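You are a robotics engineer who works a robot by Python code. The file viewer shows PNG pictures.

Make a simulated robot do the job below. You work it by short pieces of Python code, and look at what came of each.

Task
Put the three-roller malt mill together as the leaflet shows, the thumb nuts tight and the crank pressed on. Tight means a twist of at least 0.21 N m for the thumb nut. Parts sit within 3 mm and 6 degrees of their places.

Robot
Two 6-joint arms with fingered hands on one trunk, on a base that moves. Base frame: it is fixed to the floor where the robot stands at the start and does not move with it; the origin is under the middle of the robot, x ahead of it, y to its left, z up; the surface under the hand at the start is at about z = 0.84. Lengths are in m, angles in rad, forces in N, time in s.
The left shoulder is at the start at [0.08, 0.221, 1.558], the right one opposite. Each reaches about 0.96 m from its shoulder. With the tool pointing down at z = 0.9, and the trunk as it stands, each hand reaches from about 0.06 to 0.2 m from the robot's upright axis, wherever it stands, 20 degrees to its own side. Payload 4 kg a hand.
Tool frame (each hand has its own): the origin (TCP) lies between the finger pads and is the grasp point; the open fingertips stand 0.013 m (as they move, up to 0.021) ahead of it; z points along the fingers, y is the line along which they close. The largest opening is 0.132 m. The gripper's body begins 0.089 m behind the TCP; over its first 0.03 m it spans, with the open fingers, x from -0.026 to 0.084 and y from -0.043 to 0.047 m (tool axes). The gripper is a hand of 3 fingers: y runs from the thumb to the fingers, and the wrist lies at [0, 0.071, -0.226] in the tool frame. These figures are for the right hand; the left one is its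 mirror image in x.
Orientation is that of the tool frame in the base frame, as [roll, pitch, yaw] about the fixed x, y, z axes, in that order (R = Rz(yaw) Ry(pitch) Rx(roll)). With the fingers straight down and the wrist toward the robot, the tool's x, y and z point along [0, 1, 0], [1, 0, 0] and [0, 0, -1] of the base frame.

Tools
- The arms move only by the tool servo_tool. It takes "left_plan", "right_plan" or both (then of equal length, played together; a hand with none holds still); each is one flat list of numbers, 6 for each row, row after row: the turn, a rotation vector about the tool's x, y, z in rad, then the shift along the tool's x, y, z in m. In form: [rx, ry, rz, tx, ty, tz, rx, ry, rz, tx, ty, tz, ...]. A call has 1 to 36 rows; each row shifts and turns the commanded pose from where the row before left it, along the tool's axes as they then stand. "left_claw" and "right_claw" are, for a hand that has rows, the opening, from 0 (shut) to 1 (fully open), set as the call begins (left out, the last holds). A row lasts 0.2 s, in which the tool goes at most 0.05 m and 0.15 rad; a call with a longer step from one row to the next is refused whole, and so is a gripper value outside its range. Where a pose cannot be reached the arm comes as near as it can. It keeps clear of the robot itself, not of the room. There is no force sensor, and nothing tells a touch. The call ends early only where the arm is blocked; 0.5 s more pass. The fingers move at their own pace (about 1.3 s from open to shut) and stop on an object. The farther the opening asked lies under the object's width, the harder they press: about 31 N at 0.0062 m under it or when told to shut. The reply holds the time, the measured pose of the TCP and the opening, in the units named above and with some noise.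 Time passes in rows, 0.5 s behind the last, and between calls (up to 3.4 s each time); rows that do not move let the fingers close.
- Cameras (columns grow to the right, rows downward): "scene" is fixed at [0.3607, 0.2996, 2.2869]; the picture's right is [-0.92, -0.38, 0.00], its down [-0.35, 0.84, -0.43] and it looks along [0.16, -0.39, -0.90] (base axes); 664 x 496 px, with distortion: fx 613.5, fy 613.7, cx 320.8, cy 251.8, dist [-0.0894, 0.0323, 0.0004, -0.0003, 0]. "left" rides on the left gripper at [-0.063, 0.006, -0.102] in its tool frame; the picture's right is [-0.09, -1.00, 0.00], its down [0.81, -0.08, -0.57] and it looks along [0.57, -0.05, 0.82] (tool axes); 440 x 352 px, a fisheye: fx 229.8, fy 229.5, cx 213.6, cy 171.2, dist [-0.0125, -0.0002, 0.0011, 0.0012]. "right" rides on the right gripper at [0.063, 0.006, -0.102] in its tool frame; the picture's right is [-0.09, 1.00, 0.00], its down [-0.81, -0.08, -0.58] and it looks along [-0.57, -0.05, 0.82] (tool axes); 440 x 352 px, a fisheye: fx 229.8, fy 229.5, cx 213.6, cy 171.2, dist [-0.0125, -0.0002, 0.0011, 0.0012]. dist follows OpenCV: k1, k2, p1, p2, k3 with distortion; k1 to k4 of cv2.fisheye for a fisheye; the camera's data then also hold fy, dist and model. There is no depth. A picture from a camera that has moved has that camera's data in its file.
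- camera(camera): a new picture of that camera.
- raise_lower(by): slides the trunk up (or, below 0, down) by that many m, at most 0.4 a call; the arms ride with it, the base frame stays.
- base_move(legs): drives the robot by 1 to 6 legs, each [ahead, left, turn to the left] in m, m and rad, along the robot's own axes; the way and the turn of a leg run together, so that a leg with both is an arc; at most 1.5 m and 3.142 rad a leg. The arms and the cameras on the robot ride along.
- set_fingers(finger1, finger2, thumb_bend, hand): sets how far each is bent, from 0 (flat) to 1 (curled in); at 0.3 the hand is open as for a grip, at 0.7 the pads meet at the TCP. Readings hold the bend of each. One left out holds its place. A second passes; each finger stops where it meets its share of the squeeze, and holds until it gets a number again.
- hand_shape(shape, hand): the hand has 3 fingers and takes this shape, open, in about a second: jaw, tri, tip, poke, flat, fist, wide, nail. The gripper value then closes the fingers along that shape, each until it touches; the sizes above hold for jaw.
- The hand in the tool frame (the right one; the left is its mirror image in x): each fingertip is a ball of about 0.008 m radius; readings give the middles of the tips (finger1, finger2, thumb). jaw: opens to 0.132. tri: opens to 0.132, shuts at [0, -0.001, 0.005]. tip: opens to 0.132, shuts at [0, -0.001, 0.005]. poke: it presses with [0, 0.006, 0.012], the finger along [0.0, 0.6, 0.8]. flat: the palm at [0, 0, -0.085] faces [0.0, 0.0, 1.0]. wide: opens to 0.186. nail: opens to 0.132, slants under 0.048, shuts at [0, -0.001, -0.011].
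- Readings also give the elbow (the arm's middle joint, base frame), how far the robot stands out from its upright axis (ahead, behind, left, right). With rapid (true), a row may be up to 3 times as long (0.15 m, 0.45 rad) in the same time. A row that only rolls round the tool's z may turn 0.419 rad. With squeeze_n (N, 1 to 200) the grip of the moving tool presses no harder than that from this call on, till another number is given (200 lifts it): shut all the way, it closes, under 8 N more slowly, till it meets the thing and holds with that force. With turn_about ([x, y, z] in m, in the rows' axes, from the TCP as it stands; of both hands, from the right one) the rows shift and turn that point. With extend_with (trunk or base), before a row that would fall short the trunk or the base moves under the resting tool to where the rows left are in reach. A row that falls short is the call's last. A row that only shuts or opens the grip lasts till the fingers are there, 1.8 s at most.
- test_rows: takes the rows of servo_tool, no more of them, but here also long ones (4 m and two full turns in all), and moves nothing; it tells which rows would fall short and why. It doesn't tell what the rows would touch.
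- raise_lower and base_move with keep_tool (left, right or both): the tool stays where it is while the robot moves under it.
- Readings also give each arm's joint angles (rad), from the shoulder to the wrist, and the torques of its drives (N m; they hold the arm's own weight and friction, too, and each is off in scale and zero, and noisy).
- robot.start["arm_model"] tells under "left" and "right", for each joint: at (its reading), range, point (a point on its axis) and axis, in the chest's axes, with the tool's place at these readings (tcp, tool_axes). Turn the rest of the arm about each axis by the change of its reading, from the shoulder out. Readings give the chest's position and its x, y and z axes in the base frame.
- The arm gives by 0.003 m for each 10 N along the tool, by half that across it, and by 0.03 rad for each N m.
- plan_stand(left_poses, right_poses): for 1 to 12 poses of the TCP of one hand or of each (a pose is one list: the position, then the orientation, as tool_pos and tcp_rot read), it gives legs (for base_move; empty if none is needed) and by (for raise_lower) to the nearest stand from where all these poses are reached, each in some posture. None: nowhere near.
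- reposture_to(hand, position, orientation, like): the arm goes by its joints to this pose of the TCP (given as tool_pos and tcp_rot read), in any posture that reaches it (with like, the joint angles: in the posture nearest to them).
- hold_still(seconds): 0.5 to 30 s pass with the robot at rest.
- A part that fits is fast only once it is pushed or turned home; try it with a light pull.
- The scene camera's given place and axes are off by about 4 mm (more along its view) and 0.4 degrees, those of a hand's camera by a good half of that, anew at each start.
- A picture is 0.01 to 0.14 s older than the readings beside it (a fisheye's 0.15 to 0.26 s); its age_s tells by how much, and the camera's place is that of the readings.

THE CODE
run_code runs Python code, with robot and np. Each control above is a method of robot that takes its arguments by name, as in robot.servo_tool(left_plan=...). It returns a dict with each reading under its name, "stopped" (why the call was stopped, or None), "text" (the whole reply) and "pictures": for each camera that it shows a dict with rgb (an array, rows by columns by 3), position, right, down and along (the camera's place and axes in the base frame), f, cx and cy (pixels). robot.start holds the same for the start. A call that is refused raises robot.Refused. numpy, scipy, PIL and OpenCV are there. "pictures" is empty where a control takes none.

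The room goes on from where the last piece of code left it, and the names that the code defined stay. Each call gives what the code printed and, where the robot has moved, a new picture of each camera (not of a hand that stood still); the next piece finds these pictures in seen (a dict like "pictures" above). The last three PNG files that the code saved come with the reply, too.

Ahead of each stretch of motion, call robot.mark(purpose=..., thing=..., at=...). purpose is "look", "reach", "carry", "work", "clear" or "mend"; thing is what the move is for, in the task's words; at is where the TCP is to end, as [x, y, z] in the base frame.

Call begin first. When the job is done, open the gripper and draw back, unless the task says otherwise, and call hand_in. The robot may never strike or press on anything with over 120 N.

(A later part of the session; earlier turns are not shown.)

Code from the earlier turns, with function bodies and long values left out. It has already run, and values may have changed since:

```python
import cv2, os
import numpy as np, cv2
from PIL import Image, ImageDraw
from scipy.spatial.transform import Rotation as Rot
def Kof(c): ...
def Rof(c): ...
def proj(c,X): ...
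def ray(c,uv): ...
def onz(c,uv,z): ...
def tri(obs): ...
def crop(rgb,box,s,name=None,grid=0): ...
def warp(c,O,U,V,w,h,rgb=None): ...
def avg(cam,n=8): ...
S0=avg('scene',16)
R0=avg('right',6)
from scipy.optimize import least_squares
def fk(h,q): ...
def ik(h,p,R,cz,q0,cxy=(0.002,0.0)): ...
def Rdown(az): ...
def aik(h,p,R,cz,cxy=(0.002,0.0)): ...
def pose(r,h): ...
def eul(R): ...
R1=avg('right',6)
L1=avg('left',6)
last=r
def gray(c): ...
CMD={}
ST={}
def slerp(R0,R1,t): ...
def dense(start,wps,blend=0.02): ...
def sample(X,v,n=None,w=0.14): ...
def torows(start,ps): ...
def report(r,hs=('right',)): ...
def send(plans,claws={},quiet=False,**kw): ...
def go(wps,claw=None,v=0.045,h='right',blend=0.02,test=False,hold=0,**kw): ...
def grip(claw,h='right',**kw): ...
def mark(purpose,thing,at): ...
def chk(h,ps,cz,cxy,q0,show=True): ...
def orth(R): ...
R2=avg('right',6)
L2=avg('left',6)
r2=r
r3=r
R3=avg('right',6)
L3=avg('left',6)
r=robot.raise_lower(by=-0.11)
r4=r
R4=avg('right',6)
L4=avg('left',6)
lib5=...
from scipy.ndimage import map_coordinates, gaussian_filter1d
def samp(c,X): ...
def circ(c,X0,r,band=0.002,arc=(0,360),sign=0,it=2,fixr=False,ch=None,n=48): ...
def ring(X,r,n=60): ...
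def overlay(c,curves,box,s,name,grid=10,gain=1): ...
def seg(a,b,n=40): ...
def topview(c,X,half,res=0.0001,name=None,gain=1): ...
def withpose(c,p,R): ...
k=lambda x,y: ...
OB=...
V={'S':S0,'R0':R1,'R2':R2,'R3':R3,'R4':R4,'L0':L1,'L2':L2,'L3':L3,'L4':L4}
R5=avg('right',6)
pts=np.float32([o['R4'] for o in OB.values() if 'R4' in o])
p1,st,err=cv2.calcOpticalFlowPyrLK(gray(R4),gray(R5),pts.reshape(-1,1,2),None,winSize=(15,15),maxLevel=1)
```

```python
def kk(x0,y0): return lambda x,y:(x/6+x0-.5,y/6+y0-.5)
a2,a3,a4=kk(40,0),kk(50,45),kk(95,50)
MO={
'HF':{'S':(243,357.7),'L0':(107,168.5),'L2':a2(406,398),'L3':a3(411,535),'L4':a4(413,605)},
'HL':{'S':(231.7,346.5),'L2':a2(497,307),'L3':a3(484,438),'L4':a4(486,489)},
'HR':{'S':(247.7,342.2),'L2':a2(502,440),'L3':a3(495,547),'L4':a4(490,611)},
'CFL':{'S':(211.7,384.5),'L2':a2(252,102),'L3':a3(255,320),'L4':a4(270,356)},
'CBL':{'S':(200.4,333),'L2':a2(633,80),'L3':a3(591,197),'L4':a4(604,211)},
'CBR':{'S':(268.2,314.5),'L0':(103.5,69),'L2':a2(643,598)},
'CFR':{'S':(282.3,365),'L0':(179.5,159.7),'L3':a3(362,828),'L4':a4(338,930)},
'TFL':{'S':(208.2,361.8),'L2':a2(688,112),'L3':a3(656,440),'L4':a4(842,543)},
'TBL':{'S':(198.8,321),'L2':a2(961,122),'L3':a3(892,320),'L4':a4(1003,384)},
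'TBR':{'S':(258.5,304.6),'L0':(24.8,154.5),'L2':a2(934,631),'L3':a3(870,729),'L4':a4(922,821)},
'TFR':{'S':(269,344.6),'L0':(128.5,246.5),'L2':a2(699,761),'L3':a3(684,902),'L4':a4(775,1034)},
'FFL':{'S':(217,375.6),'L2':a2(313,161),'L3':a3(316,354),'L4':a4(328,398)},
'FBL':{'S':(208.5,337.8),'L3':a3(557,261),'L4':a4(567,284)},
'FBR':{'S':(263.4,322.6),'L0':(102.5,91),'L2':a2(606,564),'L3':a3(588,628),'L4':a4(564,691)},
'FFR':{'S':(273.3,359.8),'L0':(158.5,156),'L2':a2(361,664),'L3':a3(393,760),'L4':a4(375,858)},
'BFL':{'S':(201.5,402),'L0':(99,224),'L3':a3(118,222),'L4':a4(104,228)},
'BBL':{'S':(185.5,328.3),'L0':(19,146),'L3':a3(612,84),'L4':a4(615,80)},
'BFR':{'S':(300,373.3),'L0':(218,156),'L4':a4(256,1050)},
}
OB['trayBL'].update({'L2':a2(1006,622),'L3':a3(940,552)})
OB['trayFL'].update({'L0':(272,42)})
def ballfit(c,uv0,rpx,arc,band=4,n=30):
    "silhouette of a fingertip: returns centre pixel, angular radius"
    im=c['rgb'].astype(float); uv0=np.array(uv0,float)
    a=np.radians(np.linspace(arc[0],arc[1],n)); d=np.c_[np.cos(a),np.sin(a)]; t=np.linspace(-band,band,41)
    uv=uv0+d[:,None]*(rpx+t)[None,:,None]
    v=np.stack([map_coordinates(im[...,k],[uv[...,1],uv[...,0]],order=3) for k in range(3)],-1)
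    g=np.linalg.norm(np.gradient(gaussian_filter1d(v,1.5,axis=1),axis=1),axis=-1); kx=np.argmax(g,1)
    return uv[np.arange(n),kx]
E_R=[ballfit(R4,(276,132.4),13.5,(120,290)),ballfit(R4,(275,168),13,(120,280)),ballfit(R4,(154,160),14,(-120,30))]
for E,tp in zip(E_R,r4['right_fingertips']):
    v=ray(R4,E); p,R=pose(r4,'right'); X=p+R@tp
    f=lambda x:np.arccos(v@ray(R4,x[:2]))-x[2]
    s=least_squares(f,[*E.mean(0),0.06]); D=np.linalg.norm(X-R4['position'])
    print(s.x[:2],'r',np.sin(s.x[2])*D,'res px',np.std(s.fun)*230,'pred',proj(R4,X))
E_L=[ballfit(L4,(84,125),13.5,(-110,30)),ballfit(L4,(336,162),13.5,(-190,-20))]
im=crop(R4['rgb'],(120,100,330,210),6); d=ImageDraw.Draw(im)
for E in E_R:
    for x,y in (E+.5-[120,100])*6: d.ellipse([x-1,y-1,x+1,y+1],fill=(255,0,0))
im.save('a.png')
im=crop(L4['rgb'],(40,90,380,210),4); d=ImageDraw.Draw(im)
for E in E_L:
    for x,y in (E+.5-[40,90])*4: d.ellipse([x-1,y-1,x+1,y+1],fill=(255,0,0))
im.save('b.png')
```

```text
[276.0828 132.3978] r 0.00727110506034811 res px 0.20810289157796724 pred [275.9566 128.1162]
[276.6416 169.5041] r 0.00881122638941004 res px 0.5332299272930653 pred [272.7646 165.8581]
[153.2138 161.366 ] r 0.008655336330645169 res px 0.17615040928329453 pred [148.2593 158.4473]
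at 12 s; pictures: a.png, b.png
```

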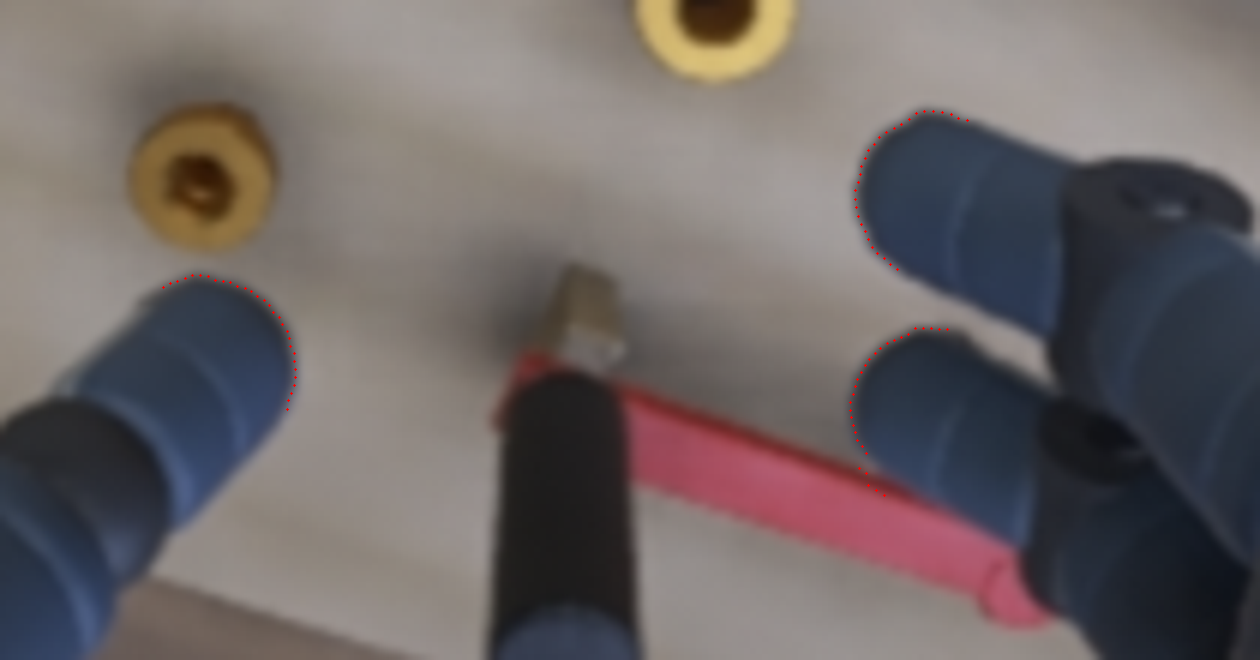

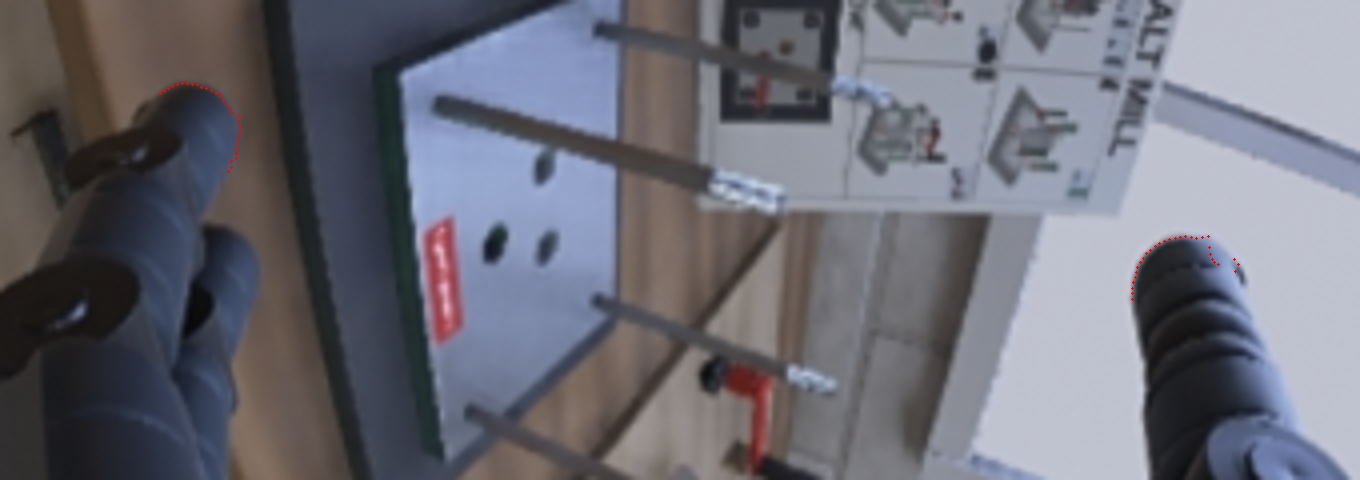

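```python
RD={'R0':last,'R2':r2,'R3':r3,'R4':r4,'L0':last,'L2':r2,'L3':r3,'L4':r4}
hand=lambda v:'right' if v[0]=='R' else 'left'
NOM={}
for h,vs in (('right',['R0','R2','R3','R4']),('left',['L0','L2','L3','L4'])):
    ts=[pose(RD[v],h)[1].T@(V[v]['position']-pose(RD[v],h)[0]) for v in vs]
    Rs=Rot.from_matrix([pose(RD[v],h)[1].T@Rof(V[v]) for v in vs]).mean().as_matrix()
    NOM[h]=(np.array([0.063 if h=='right' else -0.063,0.006,-0.102]),Rs); print(h,np.mean(ts,0),Rs)
rv=lambda x:Rot.from_rotvec(x).as_matrix()
def meanpose(rr,c,h):
    p,R=pose(rr,h); R2_=Rof(c)@NOM[h][1].T; R_=slerp(R,R2_,0.5); return (p+c['position']-R_@NOM[h][0])/2,R_
TP={v:meanpose(RD[v],V[v],hand(v)) for v in RD}
# parametric mill (local x = to the right seen from the front, y = to the back)
def frame(x,y,a,z): return lambda lx,ly,lz=0: np.array([x+lx*np.cos(a)-ly*np.sin(a),y+lx*np.sin(a)+ly*np.cos(a),z+lz])
gn=['mx','my','ma','mz','ra','rb','rh','hx','hyb','hyf','pa','pb','ba','bb','bh','px','py','pang','pz']
g0=np.array([0.69,-0.005,np.radians(218),0.88,0.065,0.046,0.12,0.018,0.01,-0.02,0.08,0.06,0.115,0.095,-0.02,0.48,-0.305,np.radians(226),0.895])
def model(g):
    G=dict(zip(gn,g)); F=frame(G['mx'],G['my'],G['ma'],G['mz']); Fp=frame(G['px'],G['py'],G['pang'],G['pz']); X={}
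    for n,(sx,sy) in dict(FL=(-1,-1),FR=(1,-1),BL=(-1,1),BR=(1,1)).items():
        X['C'+n]=F(sx*G['pa'],sy*G['pb']); X['T'+n]=F(sx*G['ra'],sy*G['rb'],G['rh']); X['F'+n]=F(sx*G['ra'],sy*G['rb']); X['B'+n]=F(sx*G['ba'],sy*G['bb'],G['bh'])
        X['c'+n]=Fp(sx*G['pa'],sy*G['pb']); X['p'+n]=Fp(sx*G['ra'],sy*G['rb'])
    for n,(lx,ly) in dict(F=(0,G['hyf']),L=(-G['hx'],G['hyb']),R=(G['hx'],G['hyb'])).items(): X['H'+n]=F(lx,ly); X['h'+n]=Fp(lx,ly)
    return X
ALL={**OB,**MO}; mk=model(g0); free=[n for n in ALL if n not in mk]
grp={'bush':['bush1','bush2','bushA','bushB','bushC'],'nut':['nut2','nut3','nut4'],'s':['s1','s2','s3','s4'],'r':['r1','r3'],'t':['trayFL','trayBL']}
TIPS=[('R4',E_R[0],0),('R4',E_R[1][6:],1),('R4',E_R[2],2),('L4',E_L[0][:24],0),('L4',E_L[1][:16],2)]
def unpack(x,views):
    cs=withpose(S0,S0['position']+x[:3],rv(x[3:6])@Rof(S0))
    mt={'right':(NOM['right'][0]+x[6:9],rv(x[9:12])@NOM['right'][1]),'left':(NOM['left'][0]+x[12:15],rv(x[15:18])@NOM['left'][1])}
    C={'S':cs}; i=22
    for v in views:
        p=TP[v][0]+x[i:i+3]; R=rv(x[i+3:i+6])@TP[v][1]; i+=6
        if v[1:] in('0','2'): Ro=rv([0,0,x[20]]); p=Ro@p+[x[18],x[19],0]; R=Ro@R
        t,Rc=mt[hand(v)]; C[v]=withpose(V[v],p+R@t,R@Rc)
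    g=x[i:i+len(gn)]; i+=len(gn); X=model(g)
    for n in free: X[n]=x[i:i+3]; i+=3
    return C,mt,g,X
def res(x,views):
    C,mt,g,X=unpack(x,views); o=[x[:3]/0.005,x[3:6]/0.007,x[6:9]/0.0025,x[9:12]/0.004,x[12:15]/0.0025,x[15:18]/0.004,x[18:21]/0.002,[(x[21]-0.008)/0.0005]]
    for j,v in enumerate(views): o+=[x[22+6*j:25+6*j]/0.0008,x[25+6*j:28+6*j]/0.002]
    for v in C:
        ns=[n for n in ALL if v in ALL[n]]
        if ns: o.append(((proj(C[v],np.array([X[n] for n in ns]))-np.array([ALL[n][v] for n in ns]))/(0.3 if v=='S' else 0.45)).ravel())
    for ns in grp.values(): z=np.array([X[n][2] for n in ns]); o.append((z-z.mean())/0.0003)
    for v,E,j in TIPS:
        h=hand(v); c=withpose(V[v],*mt[h]); d=np.array(RD[v][h+'_fingertips'][j])-mt[h][0]; D=np.linalg.norm(d)
        o.append((np.arccos(ray(c,E)@d/D)-np.arcsin(x[21]/D))*230/2.5)
    return np.concatenate(o)
views=list(RD)
x0=np.r_[np.zeros(21),0.008,np.zeros(6*len(views)),g0,np.concatenate([tri([(V[v],uv) for v,uv in ALL[n].items()])[0] for n in free])]
sol=least_squares(res,x0,args=(views,),loss='soft_l1',x_scale=1e-3)
CC,MT,g,XX=unpack(sol.x,views); x=sol.x
print('cost',sol.cost,len(sol.fun)); print(x[:22]); print(x[22:22+6*len(views)].reshape(-1,6)); G=dict(zip(gn,g)); print({a:round(b,4) for a,b in G.items()},np.degrees([G['ma'],G['pang']]))
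for n in ALL: print(n,XX[n],{v:(proj(CC[v],XX[n])-ALL[n][v]).round(1).tolist() for v in ALL[n]})
```

```text
right [ 0.0638  0.0063 -0.1019] [[-0.0918 -0.8138 -0.5738]
 [ 0.9958 -0.076  -0.0514]
 [-0.0018 -0.5761  0.8174]]
left [-0.0636  0.006  -0.102 ] [[-0.0923  0.8151  0.5719]
 [-0.9957 -0.0752 -0.0534]
 [-0.0005 -0.5744  0.8186]]
cost 77.33747614069898 556
[-0.0001  0.0033 -0.0019  0.0032 -0.0051 -0.006   0.0021 -0.0014 -0.0005  0.0027  0.     -0.0022 -0.     -0.0001 -0.0016  0.001   0.0042 -0.0002
 -0.0008 -0.001  -0.0002  0.0084]
[[-0.0006 -0.0002 -0.0003  0.0004  0.0002  0.    ]
 [ 0.0008  0.0005 -0.001  -0.0004 -0.0007 -0.001 ]
 [ 0.0014  0.0004  0.0002 -0.0009 -0.0004  0.0011]
 [-0.0012 -0.0009  0.0009  0.0013  0.0006 -0.    ]
 [-0.     -0.0004  0.0001 -0.0002 -0.0002  0.001 ]
 [-0.0002 -0.0001 -0.0004 -0.001   0.0003  0.0001]
 [-0.0002  0.0007 -0.0003  0.0004  0.0001 -0.0008]
 [ 0.0003 -0.0003  0.0013  0.0002 -0.0005 -0.0003]]
{'mx': np.float64(0.6998), 'my': np.float64(-0.0015), 'ma': np.float64(3.8174), 'mz': np.float64(0.8723), 'ra': np.float64(0.0681), 'rb': np.float64(0.0481), 'rh': np.float64(0.1244), 'hx': np.float64(0.0195), 'hyb': np.float64(0.011), 'hyf': np.float64(-0.0231), 'pa': np.float64(0.085), 'pb': np.float64(0.0652), 'ba': np.float64(0.1188), 'bb': np.float64(0.0936), 'bh': np.float64(-0.0154), 'px': np.float64(0.4809), 'py': np.float64(-0.303), 'pang': np.float64(3.9628), 'pz': np.float64(0.8866)} [218.7218 227.0496]
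bush1 [ 0.5257 -0.42    0.8714] {'S': [0.0, -0.0], 'R2': [-0.1, 0.1], 'R3': [0.1, 0.1], 'R4': [-0.0, -0.2]}
bush2 [ 0.525  -0.5089  0.8714] {'S': [-0.1, 0.0], 'R2': [-0.0, -0.2], 'R3': [-0.1, 0.1], 'R4': [0.0, 0.0]}
bushB [ 0.3266 -0.5888  0.8714] {'S': [-0.1, -0.1], 'R2': [0.0, 0.1], 'R3': [-0.2, 0.1], 'R0': [-0.1, -0.2]}
bushA [ 0.2771 -0.555   0.8713] {'S': [-0.1, -0.2], 'R0': [-0.1, -0.1]}
bushC [ 0.2202 -0.6638  0.8713] {'S': [0.6, -0.1], 'R0': [0.2, -0.2]}
nut2 [ 0.4529 -0.4844  0.8663] {'S': [0.0, -0.2], 'R2': [-0.0, 0.0], 'R3': [-0.0, 0.1], 'R4': [0.1, -0.1]}
nut3 [ 0.4115 -0.4347  0.8663] {'S': [0.0, -0.0], 'R2': [0.1, -0.2], 'R3': [0.0, 0.2]}
nut4 [ 0.4547 -0.5781  0.8664] {'R2': [-0.1, 0.3], 'R3': [-0.0, 0.0], 'R4': [0.1, -0.2]}
s1 [ 0.4359 -0.5344  0.9428] {'S': [0.0, 0.1], 'R2': [0.0, 0.1], 'R3': [0.2, -0.2], 'R4': [-0.2, 0.1]}
s2 [ 0.3845 -0.5895  0.9428] {'S': [-0.1, 0.1], 'R2': [0.1, 0.0], 'R3': [-0.3, -0.0]}
s3 [ 0.3341 -0.6431  0.943 ] {'S': [-0.4, 0.5], 'R2': [1.0, 0.2], 'R3': [0.1, -0.1], 'R0': [-0.4, 0.5]}
s4 [ 0.282  -0.6997  0.9427] {'S': [0.1, 0.1], 'R2': [-0.4, -0.1], 'R0': [0.2, 0.0]}
r1 [ 0.4985 -0.6058  0.9768] {'S': [0.1, -0.4], 'R2': [0.3, -0.1], 'R3': [-0.1, -0.0], 'R4': [0.1, 0.0]}
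r2 [ 0.4303 -0.6788  1.0085] {'S': [-0.1, 0.1], 'R2': [-0.1, 0.0]}
r3 [ 0.3618 -0.7521  0.9768] {'S': [-0.2, -0.3], 'R2': [0.0, -0.4]}
pBR [ 0.4697 -0.3856  0.8866] {'S': [-0.0, 0.2], 'R2': [-0.0, 0.0], 'R3': [0.3, 0.0], 'R4': [-0.1, 0.0]}
pFR [ 0.3992 -0.3201  0.8866] {'S': [0.1, 0.0], 'R2': [-0.1, -0.1]}
pBL [ 0.5625 -0.2859  0.8866] {'S': [-0.0, 0.1], 'R2': [0.0, 0.0], 'R3': [0.1, 0.2], 'R4': [0.1, 0.1]}
pFL [ 0.4921 -0.2203  0.8866] {'S': [0.1, -0.0], 'R2': [0.1, 0.1], 'R3': [-0.2, -0.1], 'R4': [-0.0, -0.1]}
hR [ 0.4757 -0.3248  0.8866] {'S': [0.1, 0.2], 'R2': [0.1, 0.2], 'R3': [0.2, -0.0], 'R4': [0.1, -0.1]}
hF [ 0.464  -0.2872  0.8866] {'S': [0.1, 0.4], 'R2': [0.2, 0.1], 'R3': [0.1, 0.1], 'R4': [0.0, 0.1]}
hL [ 0.5023 -0.2962  0.8866] {'S': [-0.0, 0.2], 'R2': [-0.0, 0.3], 'R3': [0.1, 0.1], 'R4': [0.1, -0.1]}
cBR [ 0.4707 -0.4096  0.8866] {'S': [0.1, 0.0], 'R2': [0.2, 0.2], 'R3': [-0.2, -0.1], 'R4': [-0.3, 0.1]}
cBL [ 0.5866 -0.2852  0.8866] {'S': [0.2, -0.3], 'R2': [-0.3, -0.1], 'R3': [-0.5, 0.2], 'R4': [0.0, 0.1]}
cFL [ 0.4911 -0.1963  0.8866] {'S': [0.1, -0.3], 'R2': [-0.3, -0.3], 'R3': [-0.1, -0.1]}
cFR [ 0.3752 -0.3208  0.8866] {'S': [-0.1, 0.1], 'R2': [-0.2, -0.0]}
knob [ 0.5823 -0.4653  0.9422] {'S': [0.1, 0.5], 'R3': [0.4, 0.4], 'R4': [-0.3, -0.0]}
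trayFL [ 0.5091 -0.1413  0.8546] {'S': [-2.2, 0.9], 'R2': [-0.0, -0.2], 'R3': [-0.1, -0.6], 'L0': [-0.1, -0.5]}
trayBL [ 0.7777 -0.3921  0.8544] {'S': [-0.2, -0.2], 'R4': [0.2, -0.1], 'R3': [0.1, -0.3], 'L2': [0.6, 0.2], 'L3': [0.5, 0.9]}
HF [0.6853 0.0165 0.8723] {'S': [-0.0, 0.0], 'L0': [-0.4, -0.1], 'L2': [-0.0, 0.1], 'L3': [0.2, 0.3], 'L4': [-0.0, 0.1]}
HL [0.7219 0.0021 0.8723] {'S': [-0.0, 0.1], 'L2': [0.1, 0.1], 'L3': [-0.1, -0.0], 'L4': [0.3, -0.0]}
HR [ 0.6915 -0.0224  0.8723] {'S': [-0.1, -0.1], 'L2': [0.4, -0.1], 'L3': [0.3, 0.1], 'L4': [0.2, 0.0]}
CFL [0.7253 0.1025 0.8723] {'S': [0.1, 0.2], 'L2': [0.2, 0.2], 'L3': [0.3, -0.7], 'L4': [0.1, -0.8]}
CBL [0.8069 0.0008 0.8723] {'S': [-0.2, 0.1], 'L2': [-0.1, -0.1], 'L3': [-0.4, 0.1], 'L4': [-0.4, 0.2]}
CBR [ 0.6743 -0.1056  0.8723] {'S': [0.2, -0.3], 'L0': [-0.7, -0.1], 'L2': [-0.2, -0.1]}
CFR [ 0.5926 -0.0039  0.8723] {'S': [0.0, -0.5], 'L0': [0.0, -0.0], 'L3': [0.1, -0.1], 'L4': [0.8, 0.6]}
TFL [0.7229 0.0786 0.9967] {'S': [-0.2, -0.0], 'L2': [-0.3, 0.1], 'L3': [-0.3, -0.0], 'L4': [0.2, 0.2]}
TBL [0.7831 0.0035 0.9967] {'S': [0.0, 0.0], 'L2': [-0.2, -0.1], 'L3': [-0.9, 0.4], 'L4': [-0.4, 0.8]}
TBR [ 0.6767 -0.0817  0.9967] {'S': [-0.1, 0.0], 'L0': [0.6, -0.5], 'L2': [0.3, 0.3], 'L3': [0.9, 0.7], 'L4': [-0.4, 0.1]}
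TFR [ 0.6165 -0.0066  0.9967] {'S': [0.2, -0.1], 'L0': [0.0, 0.6], 'L2': [0.0, -0.1], 'L3': [1.1, 0.6], 'L4': [0.1, 0.5]}
FFL [0.7229 0.0786 0.8723] {'S': [0.3, 0.1], 'L2': [0.1, 0.0], 'L3': [-0.2, 0.0], 'L4': [0.2, -0.2]}
FBL [0.7831 0.0035 0.8723] {'S': [0.0, -0.0], 'L3': [-0.4, -0.2], 'L4': [-0.1, -0.2]}
FBR [ 0.6767 -0.0817  0.8723] {'S': [0.0, -0.1], 'L0': [-0.3, 0.2], 'L2': [-0.6, -0.2], 'L3': [-0.6, -0.6], 'L4': [-0.3, -0.5]}
FFR [ 0.6165 -0.0066  0.8723] {'S': [0.2, -0.1], 'L0': [0.2, 0.1], 'L2': [-0.1, -0.1], 'L3': [-0.5, -0.3], 'L4': [-0.1, -0.5]}
BFL [0.7339 0.1458 0.857 ] {'S': [-0.0, -0.2], 'L0': [0.4, -0.2], 'L3': [0.3, -0.1], 'L4': [0.2, -0.2]}
BBL [ 0.851  -0.0003  0.857 ] {'S': [0.0, -0.2], 'L0': [0.1, -0.1], 'L3': [-0.2, -0.4], 'L4': [-0.3, -0.3]}
BFR [ 0.5486 -0.0028  0.857 ] {'S': [-0.3, 0.2], 'L0': [0.2, 0.3], 'L4': [0.1, 0.2]}
at 12 s; pictures: none, as the robot has not moved
```

```python
for n,r0,sg,vs in [('bush1',0.012,-1,['R2','R3','R4']),('bush1',0.0055,1,['R3','R4']),('bush2',0.012,-1,['R2']),('bushA',0.012,0,['R0']),('bushA',0.0055,1,['R0']),('hR',0.008,1,['R3','R4']),('hL',0.008,1,['R3','R4']),('pBR',0.0047,1,['R3','R4']),('HF',0.008,1,['L2','S']),('nut2',0.014,1,['R3','R4']),('nut2',0.004,1,['R3','R4']),('s1',0.009,0,['R2','R4']),('s1',0.0045,1,['R2','R4'])]:
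    for v in vs:
        X,r_,e=circ(CC[v],XX[n],r0,sign=sg); print(n,v,X,'d %.2f'%(r_*2000),round(e,2))
ims=[overlay(CC['R0'],[ring(XX[n],0.012),ring(XX[n]-[0,0,.007],0.012),ring(XX[n]-[0,0,.017],0.008)],b,12,None) for n,b in (('bushB',(325,45,370,90)),('bushC',(205,130,250,175)))]
Image.fromarray(np.hstack([np.array(i) for i in ims])).save('a.png')
crop(L3['rgb'],(160,160,240,250),10,'b.png',10)
overlay(CC['R4'],[ring(XX['r1']-[0,0,dz],rr) for dz,rr in ((0,0.005),(0.018,0.018),(0.10,0.018))],(0,90,120,220),8,'c.png')
```

```text
bush1 R2 [ 0.5266 -0.4193  0.8714] d 24.03 0.14
bush1 R3 [ 0.5258 -0.4199  0.8714] d 23.24 0.1
bush1 R4 [ 0.5261 -0.42    0.8714] d 23.91 0.12
bush1 R3 [ 0.526  -0.4198  0.8714] d 12.30 0.17
bush1 R4 [ 0.5265 -0.4199  0.8714] d 12.52 0.09
bush2 R2 [ 0.5258 -0.5091  0.8714] d 23.73 0.13
bushA R0 [ 0.2768 -0.5546  0.8713] d 24.52 0.25
bushA R0 [ 0.2773 -0.5552  0.8713] d 13.21 0.06
hR R3 [ 0.4757 -0.3246  0.8866] d 15.81 0.09
hR R4 [ 0.4759 -0.3247  0.8866] d 16.21 0.05
hL R3 [ 0.5024 -0.2959  0.8866] d 15.82 0.06
hL R4 [ 0.5025 -0.2962  0.8866] d 16.00 0.04
pBR R3 [ 0.4697 -0.3856  0.8866] d 8.25 0.1
pBR R4 [ 0.4699 -0.3855  0.8866] d 8.90 0.05
HF L2 [0.6854 0.0162 0.8723] d 15.85 0.13
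HF S [0.6852 0.0162 0.8723] d 16.08 0.19
nut2 R3 [ 0.4531 -0.484   0.8663] d 30.15 0.19
nut2 R4 [ 0.4534 -0.4839  0.8663] d 30.40 0.31
nut2 R3 [ 0.4531 -0.4845  0.8663] d 8.85 0.05
nut2 R4 [ 0.4534 -0.4847  0.8663] d 8.64 0.09
s1 R2 [ 0.4363 -0.5347  0.9428] d 19.40 0.18
s1 R4 [ 0.4361 -0.5345  0.9428] d 19.79 0.08
s1 R2 [ 0.4361 -0.5344  0.9428] d 9.20 0.06
s1 R4 [ 0.436  -0.5343  0.9428] d 8.81 0.06
at 12 s; pictures: a.png, b.png, c.png
```

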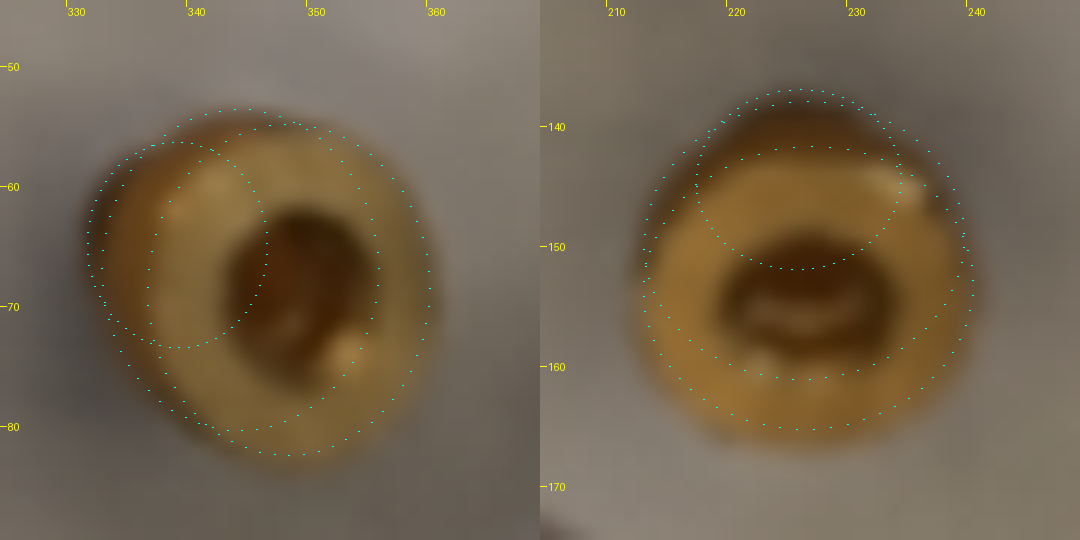

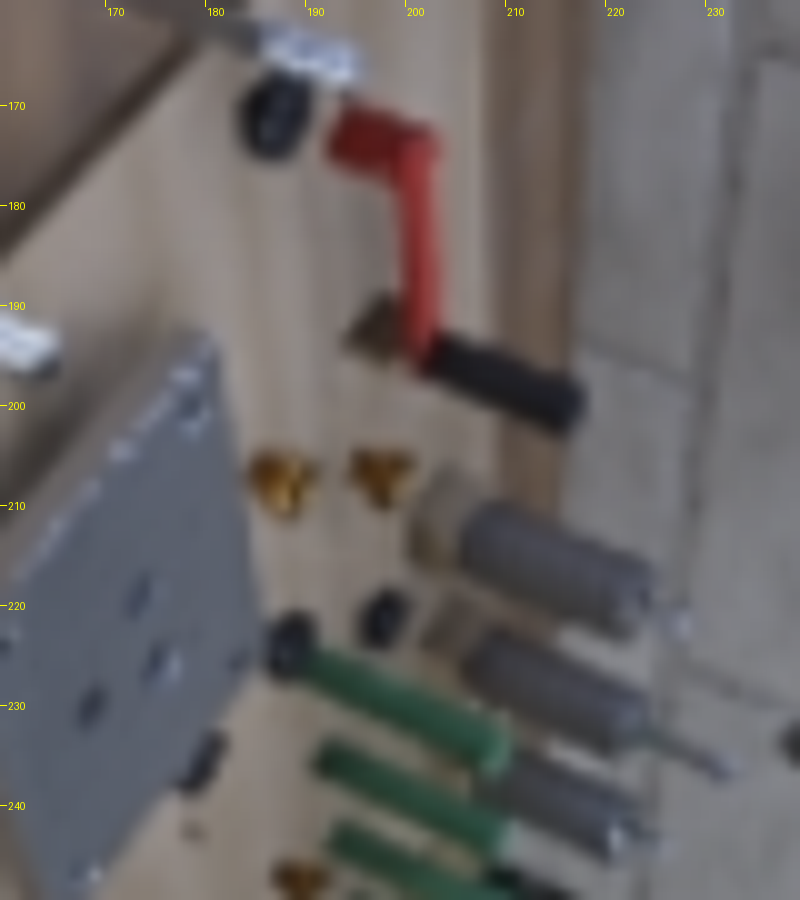

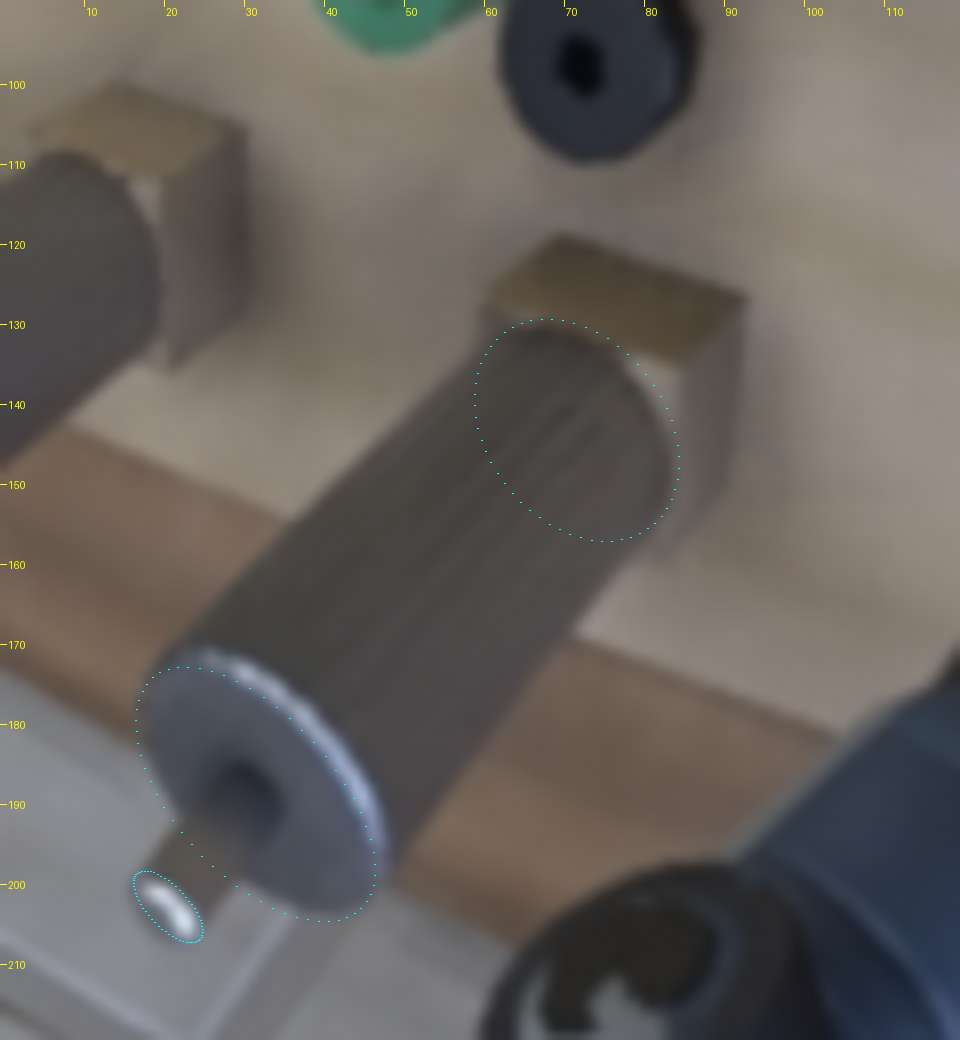

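```python
lib6=r'''
def cam(h='right',n=5):
    "still picture with the calibrated mount; returns camera in the base frame (by readings), and the tool pose used"
    c=avg(h,n); r=ST['r']; p,R=meanpose(r,c,h)
    t,Rc=MT[h]; d=withpose(c,p+R@t,R@Rc); d['tp']=(p,R); d['tips']=np.array(r[h+'_fingertips']); d['cmd']=CMD[h]
    return d
def intool(c,X): return c['tp'][1].T@(np.array(X)-c['tp'][0])
def fromtool(c,x): return c['tp'][0]+np.array(x)@c['tp'][1].T
def up(p,dz): return np.array(p,float)+[0,0,dz]
def tile(ims,name):
    h=max(i.height for i in ims); W=Image.new('RGB',(sum(i.width for i in ims),h)); x=0
    for i in ims: W.paste(i,(x,0)); x+=i.width
    W.save(name)
'''
open('lib6.py','w').write(lib6); exec(lib6)
for h,v in (('right','R4'),('left','L4')):
    R=Rof(CC[v])@MT[h][1].T; CMD[h]=(CC[v]['position']-R@MT[h][0],R); print(CMD[h][0],eul(R))
Rg=Rdown(65); B=np.array([0.5261,-0.4200,0.8714]); pg=B-Rg@[0,0.0015,0]+[0,0,0.0022]
mark('reach','bush',pg)
r=go([(up(pg,0.04),Rg),(pg,Rg)],claw=0.30,v=0.03,squeeze_n=12)
c=cam(); X,r_,e=circ(c,B,0.012,sign=-1); print(X,r_,e,intool(c,X),c['tp'][0],c['tips'])
overlay(c,[ring(X,r_)],(130,90,310,220),6,'a.png')
```

```text
[ 0.5195 -0.4404  0.9735] [-3.139424673017423, -0.0006007945603958564, 2.877832165945689]
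[0.6917 0.2045 1.0288] [-2.061083489727034, 0.01575222385859254, -2.499305346327758]
t13.2 right [ 0.5277 -0.4205  0.8709] err mm [ 2.2  0.9 -2.7] rot [ 0.003 -0.004  0.003] w 0.0383 q [0.525, 0.157, 0.0, 1.566, -0.689, -1.625, -1.737] stopped None
[ 0.527  -0.4196  0.8714] 0.011832938017148478 0.052861163753454246 [0.0006 0.0004 0.0001] [ 0.5273 -0.4202  0.8715] [[ 0.0123  0.0265  0.0045]
 [-0.0124  0.0269  0.0047]
 [ 0.0003 -0.0289  0.0042]]
at 13 s; pictures: scene, right, a.png
```

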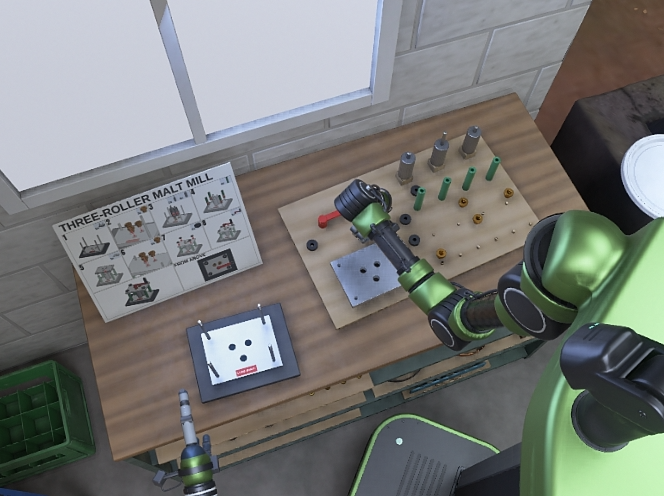

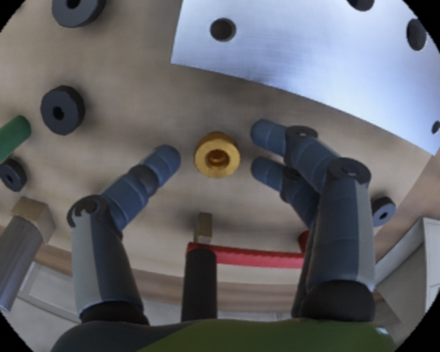

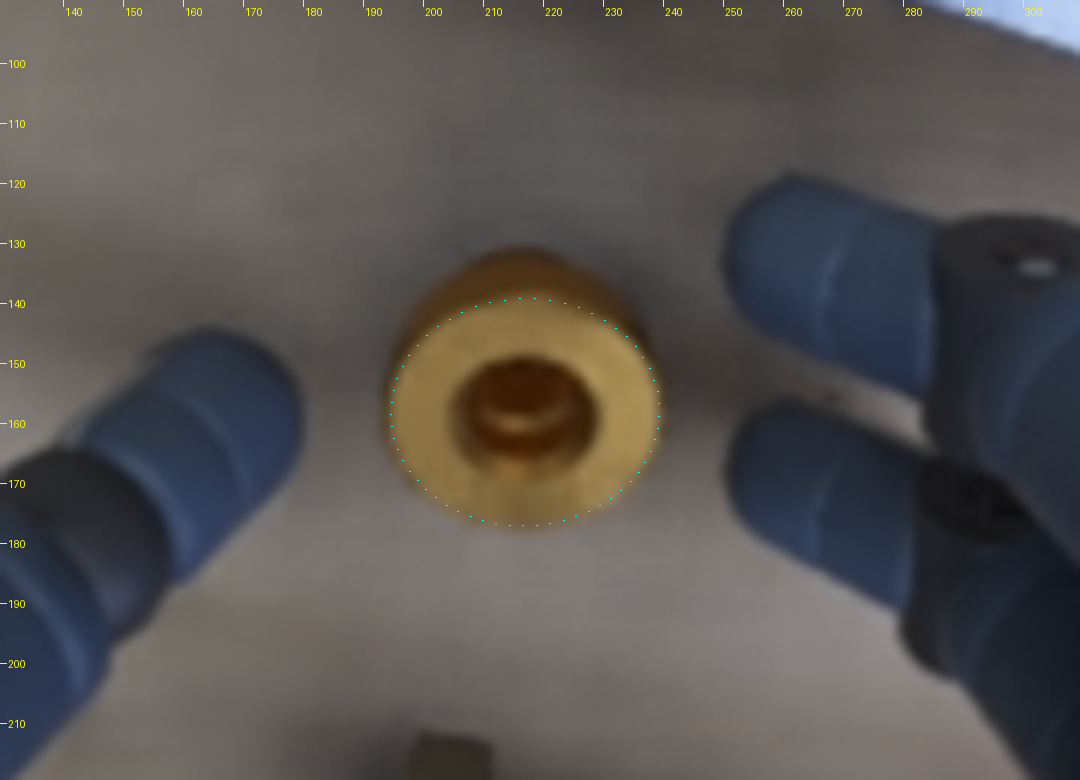

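```python
CMD['right']=(CMD['right'][0]+[0.001,0.0005,-0.002],CMD['right'][1])
mark('reach','bush',CMD['right'][0])
r=grip(0.0,squeeze_n=12); print(r['right_fingertips'],r['right_bend'])
c=cam(); X,r_,e=circ(c,B,0.012,sign=-1); print(X,r_,e,intool(c,X))
overlay(c,[ring(X,r_)],(130,90,310,220),6,'a.png')
AZ=np.degrees(G['ma'])-90; RM=Rdown(AZ); print(AZ)
ph=XX['HL']+[0,0,0.045]-RM@[0,0.0015,0]
p0=CMD['right'][0]
W=[(up(p0,0.06),None),(np.array([0.56,-0.33,1.05]),Rdown(85)),(np.array([0.68,-0.06,1.06]),RM),(up(ph,0.12),RM),(ph,RM)]
go(W,test=True)
_=chk('right',sample(dense(CMD['right'],W),.045),1.4477,(0.0977,0.0859),r['right_joint angles'])
```

```text
t14.6 right [ 0.5274 -0.4205  0.8705] err mm [ 0.9  0.4 -1.1] rot [ 0.002 -0.006  0.003] w 0.0142 q [0.525, 0.155, 0.0, 1.567, -0.689, -1.625, -1.737] stopped None
[[0.012, 0.0147, 0.0055], [-0.0126, 0.013, 0.0047], [-0.0003, -0.0141, 0.0031]] [0.66, 0.68, 0.66]
[ 0.5279 -0.4207  0.8714] 0.012406528791002092 0.08571360338596093 [-0.001   0.     -0.0003]
128.72177014199724
18 every row is in reach
right fingertips at the last pose, as now bent (base frame): [[0.705, 0.005, 0.913], [0.725, 0.019, 0.913], [0.733, -0.01, 0.915]]
[ 0.526 -0.421  0.889] [ 0.53  0.17  0.    1.6  -0.7  -1.66 -1.77] e0.0000 elb z 1.09 tips [ 0.562 -0.345  0.876] [ 0.491 -0.497  0.876]
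[ 0.527 -0.42   0.923] [ 0.53  0.18  0.    1.68 -0.71 -1.73 -1.83] e0.0000 elb z 1.09 tips [ 0.562 -0.343  0.91 ] [ 0.492 -0.496  0.91 ]
[ 0.534 -0.399  0.96 ] [ 0.48  0.18  0.    1.79 -0.71 -1.8  -1.93] e0.0000 elb z 1.09 tips [ 0.563 -0.321  0.947] [ 0.505 -0.478  0.947]
[ 0.544 -0.374  0.993] [ 0.42  0.18  0.    1.89 -0.72 -1.85 -2.02] e0.0000 elb z 1.09 tips [ 0.565 -0.293  0.98 ] [ 0.523 -0.455  0.98 ]
[ 0.553 -0.348  1.026] [ 0.36  0.2   0.    1.97 -0.73 -1.91 -2.12] e0.0000 elb z 1.09 tips [ 0.566 -0.265  1.013] [ 0.54  -0.431  1.013]
[ 0.566 -0.317  1.05 ] [ 0.28  0.22  0.    2.02 -0.74 -1.94 -2.19] e0.0000 elb z 1.09 tips [ 0.57  -0.233  1.037] [ 0.562 -0.4    1.037]
[ 0.583 -0.277  1.052] [ 0.18  0.23  0.    2.02 -0.73 -1.94 -2.2 ] e0.0000 elb z 1.09 tips [ 0.578 -0.193  1.039] [ 0.589 -0.361  1.039]
[ 0.601 -0.238  1.053] [ 0.09  0.24  0.    2.01 -0.72 -1.93 -2.21] e0.0000 elb z 1.09 tips [ 0.586 -0.155  1.04 ] [ 0.615 -0.321  1.04 ]
[ 0.618 -0.199  1.055] [-0.    0.26  0.    1.98 -0.72 -1.92 -2.22] e0.0000 elb z 1.10 tips [ 0.595 -0.118  1.042] [ 0.642 -0.279  1.042]
[ 0.636 -0.159  1.056] [-0.09  0.29  0.    1.95 -0.7  -1.9  -2.23] e0.0000 elb z 1.10 tips [ 0.603 -0.082  1.043] [ 0.668 -0.237  1.043]
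[ 0.653 -0.12   1.058] [-0.17  0.33  0.    1.9  -0.68 -1.87 -2.24] e0.0000 elb z 1.11 tips [ 0.613 -0.047  1.045] [ 0.694 -0.194  1.045]
[ 0.671 -0.081  1.059] [-0.24  0.37  0.    1.84 -0.66 -1.84 -2.26] e0.0000 elb z 1.11 tips [ 0.622 -0.012  1.046] [ 0.719 -0.149  1.046]
[ 0.691 -0.044  1.054] [-0.3   0.42  0.    1.73 -0.66 -1.8  -2.22] e0.0000 elb z 1.12 tips [0.639 0.022 1.041] [ 0.744 -0.109  1.041]
[ 0.715 -0.01   1.041] [-0.34  0.49  0.    1.59 -0.66 -1.76 -2.14] e0.0000 elb z 1.14 tips [0.662 0.055 1.028] [ 0.767 -0.076  1.028]
[0.723 0.001 1.003] [-0.36  0.48  0.    1.48 -0.66 -1.68 -2.06] e0.0000 elb z 1.13 tips [0.67  0.066 0.99 ] [ 0.775 -0.065  0.99 ]
[0.723 0.001 0.96 ] [-0.36  0.45  0.    1.39 -0.65 -1.59 -1.99] e0.0000 elb z 1.13 tips [0.67  0.066 0.947] [ 0.775 -0.065  0.947]
[0.723 0.001 0.932] [-0.36  0.44  0.    1.33 -0.66 -1.53 -1.94] e0.0000 elb z 1.13 tips [0.67  0.066 0.919] [ 0.775 -0.065  0.919]
[0.723 0.001 0.917] [-0.36  0.44  0.    1.29 -0.66 -1.5  -1.92] e0.0000 elb z 1.13 tips [0.67  0.066 0.904] [ 0.775 -0.065  0.904]
at 15 s; pictures: scene, right, a.png
```

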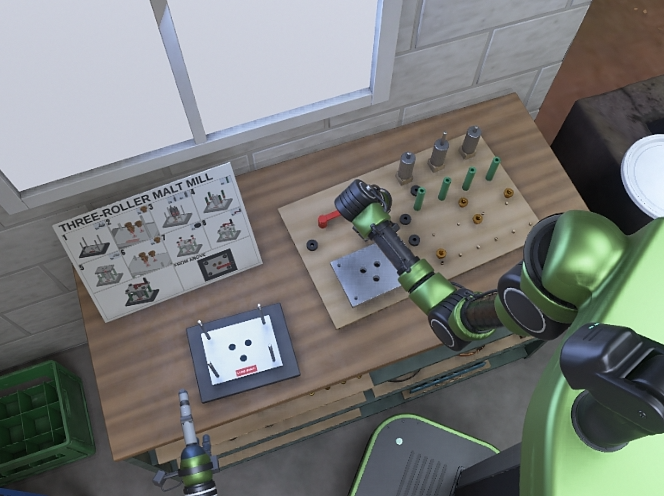

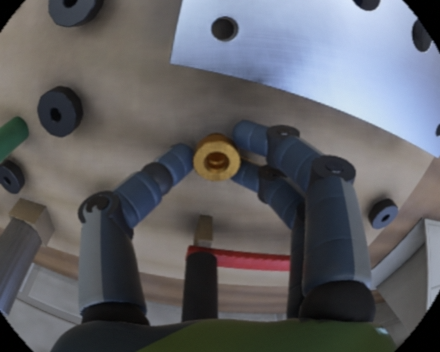

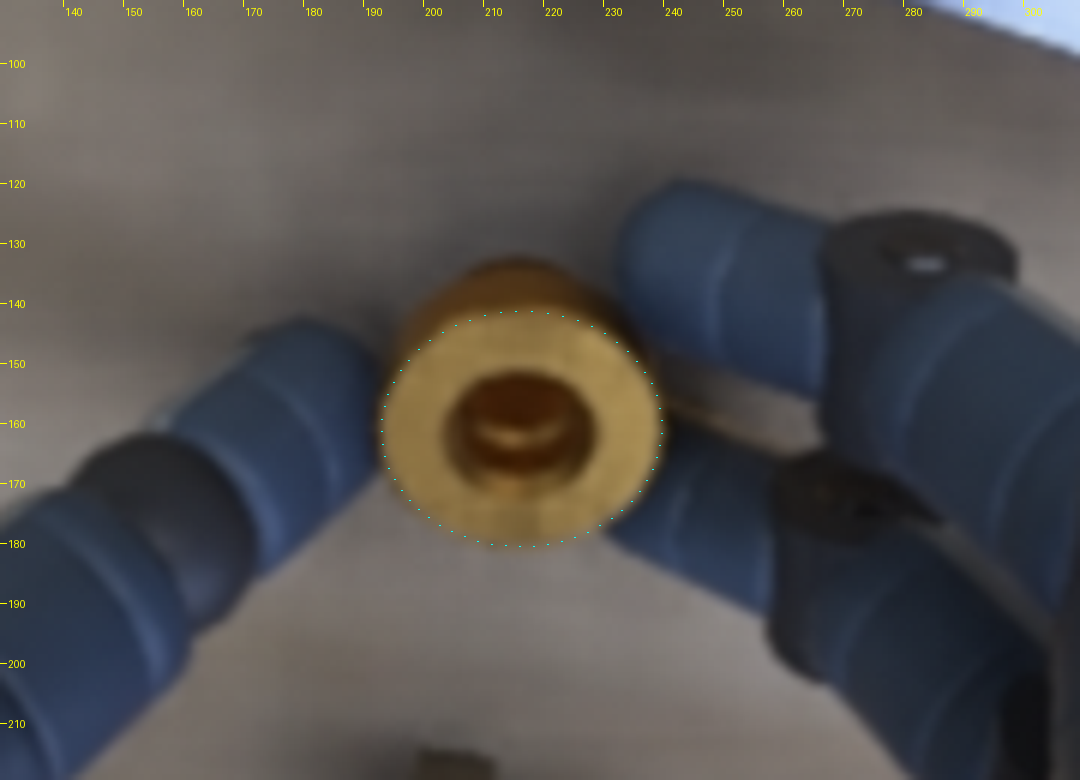

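```python
cA=c
import json,glob
fs=sorted(glob.glob('pics/*_right.png'),key=lambda s:int(os.path.basename(s).split('_')[0])); print(fs[-14:])
def load(f):
    j=json.load(open(f.replace('.png','.json'))); return j,np.array(Image.open(f).convert('RGB')).astype(float)
for f in fs[-14:]:
    j,im=load(f); print(f,j['position'],im[160,185].round())
```

```text
['pics/140_right.png', 'pics/141_right.png', 'pics/149_right.png', 'pics/150_right.png', 'pics/151_right.png', 'pics/152_right.png', 'pics/153_right.png', 'pics/154_right.png', 'pics/156_right.png', 'pics/157_right.png', 'pics/158_right.png', 'pics/159_right.png', 'pics/160_right.png', 'pics/162_right.png']
pics/140_right.png [0.4621, -0.417, 1.0739] [145. 136. 128.]
pics/141_right.png [0.4621, -0.417, 1.0739] [140. 131. 124.]
pics/149_right.png [0.4719, -0.3883, 0.974] [92. 85. 80.]
pics/150_right.png [0.4719, -0.3883, 0.974] [100.  94.  90.]
pics/151_right.png [0.4719, -0.3883, 0.974] [92. 85. 81.]
pics/152_right.png [0.4719, -0.3883, 0.974] [95. 88. 84.]
pics/153_right.png [0.4719, -0.3883, 0.974] [80. 74. 70.]
pics/154_right.png [0.4719, -0.3883, 0.974] [93. 86. 82.]
pics/156_right.png [0.4715, -0.3883, 0.9736] [45. 58. 82.]
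pics/157_right.png [0.4715, -0.3883, 0.9736] [46. 57. 83.]
pics/158_right.png [0.4715, -0.3883, 0.9736] [48. 61. 86.]
pics/159_right.png [0.4715, -0.3883, 0.9736] [43. 54. 78.]
pics/160_right.png [0.4715, -0.3883, 0.9736] [41. 52. 76.]
pics/162_right.png [0.4715, -0.3883, 0.9736] [42. 53. 77.]
at 15 s; pictures: none, as the robot has not moved
```

```python
before=np.mean([load(f)[1] for f in fs[-12:-6]],0)
cT=withpose(cA,*MT['right']); cB=dict(cT); cB['rgb']=before   # tool frame
ims=[]
for cc,X0 in ((cB,[0.0006,0.0004,0.001]),(cT,[-0.001,0,-0.001])):
    Xb,rb,e=circ(cc,X0,0.0063,sign=1,band=0.0015); Xo,ro,e2=circ(cc,X0,0.012,sign=-1,ch=(-1,-.3,1.3),arc=(70,290)); print(Xb,rb,e,Xo,ro,e2)
    cur=[ring(Xo,ro),ring(Xo+[0,0,.004],ro),ring(Xo+[0,0,.017],0.00775)]
    ims.append(overlay(cc,cur,(185,120,250,190),12,None,gain=1.5))
tile(ims,'a.png')
tile([crop(cB['rgb']*1.6,(185,120,250,190),12),crop(cT['rgb']*1.6,(185,120,250,190),12)],'b.png')
tile([crop(R3['rgb']*1.3,(55,0,90,25),20),crop(R4['rgb']*1.3,(5,0,40,25),20)],'c.png')
```

```text
[-0.0003  0.0003  0.001 ] 0.006682678852251045 0.04825819975630324 [0.     0.0003 0.001 ] 0.012218896623832068 0.03882397124549361
[-0.0007 -0.0001 -0.001 ] 0.006755229867367658 0.04627046618625501 [-0.0002 -0.     -0.001 ] 0.012547765626305054 0.07577518142817247
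at 15 s; pictures: a.png, b.png, c.png
```

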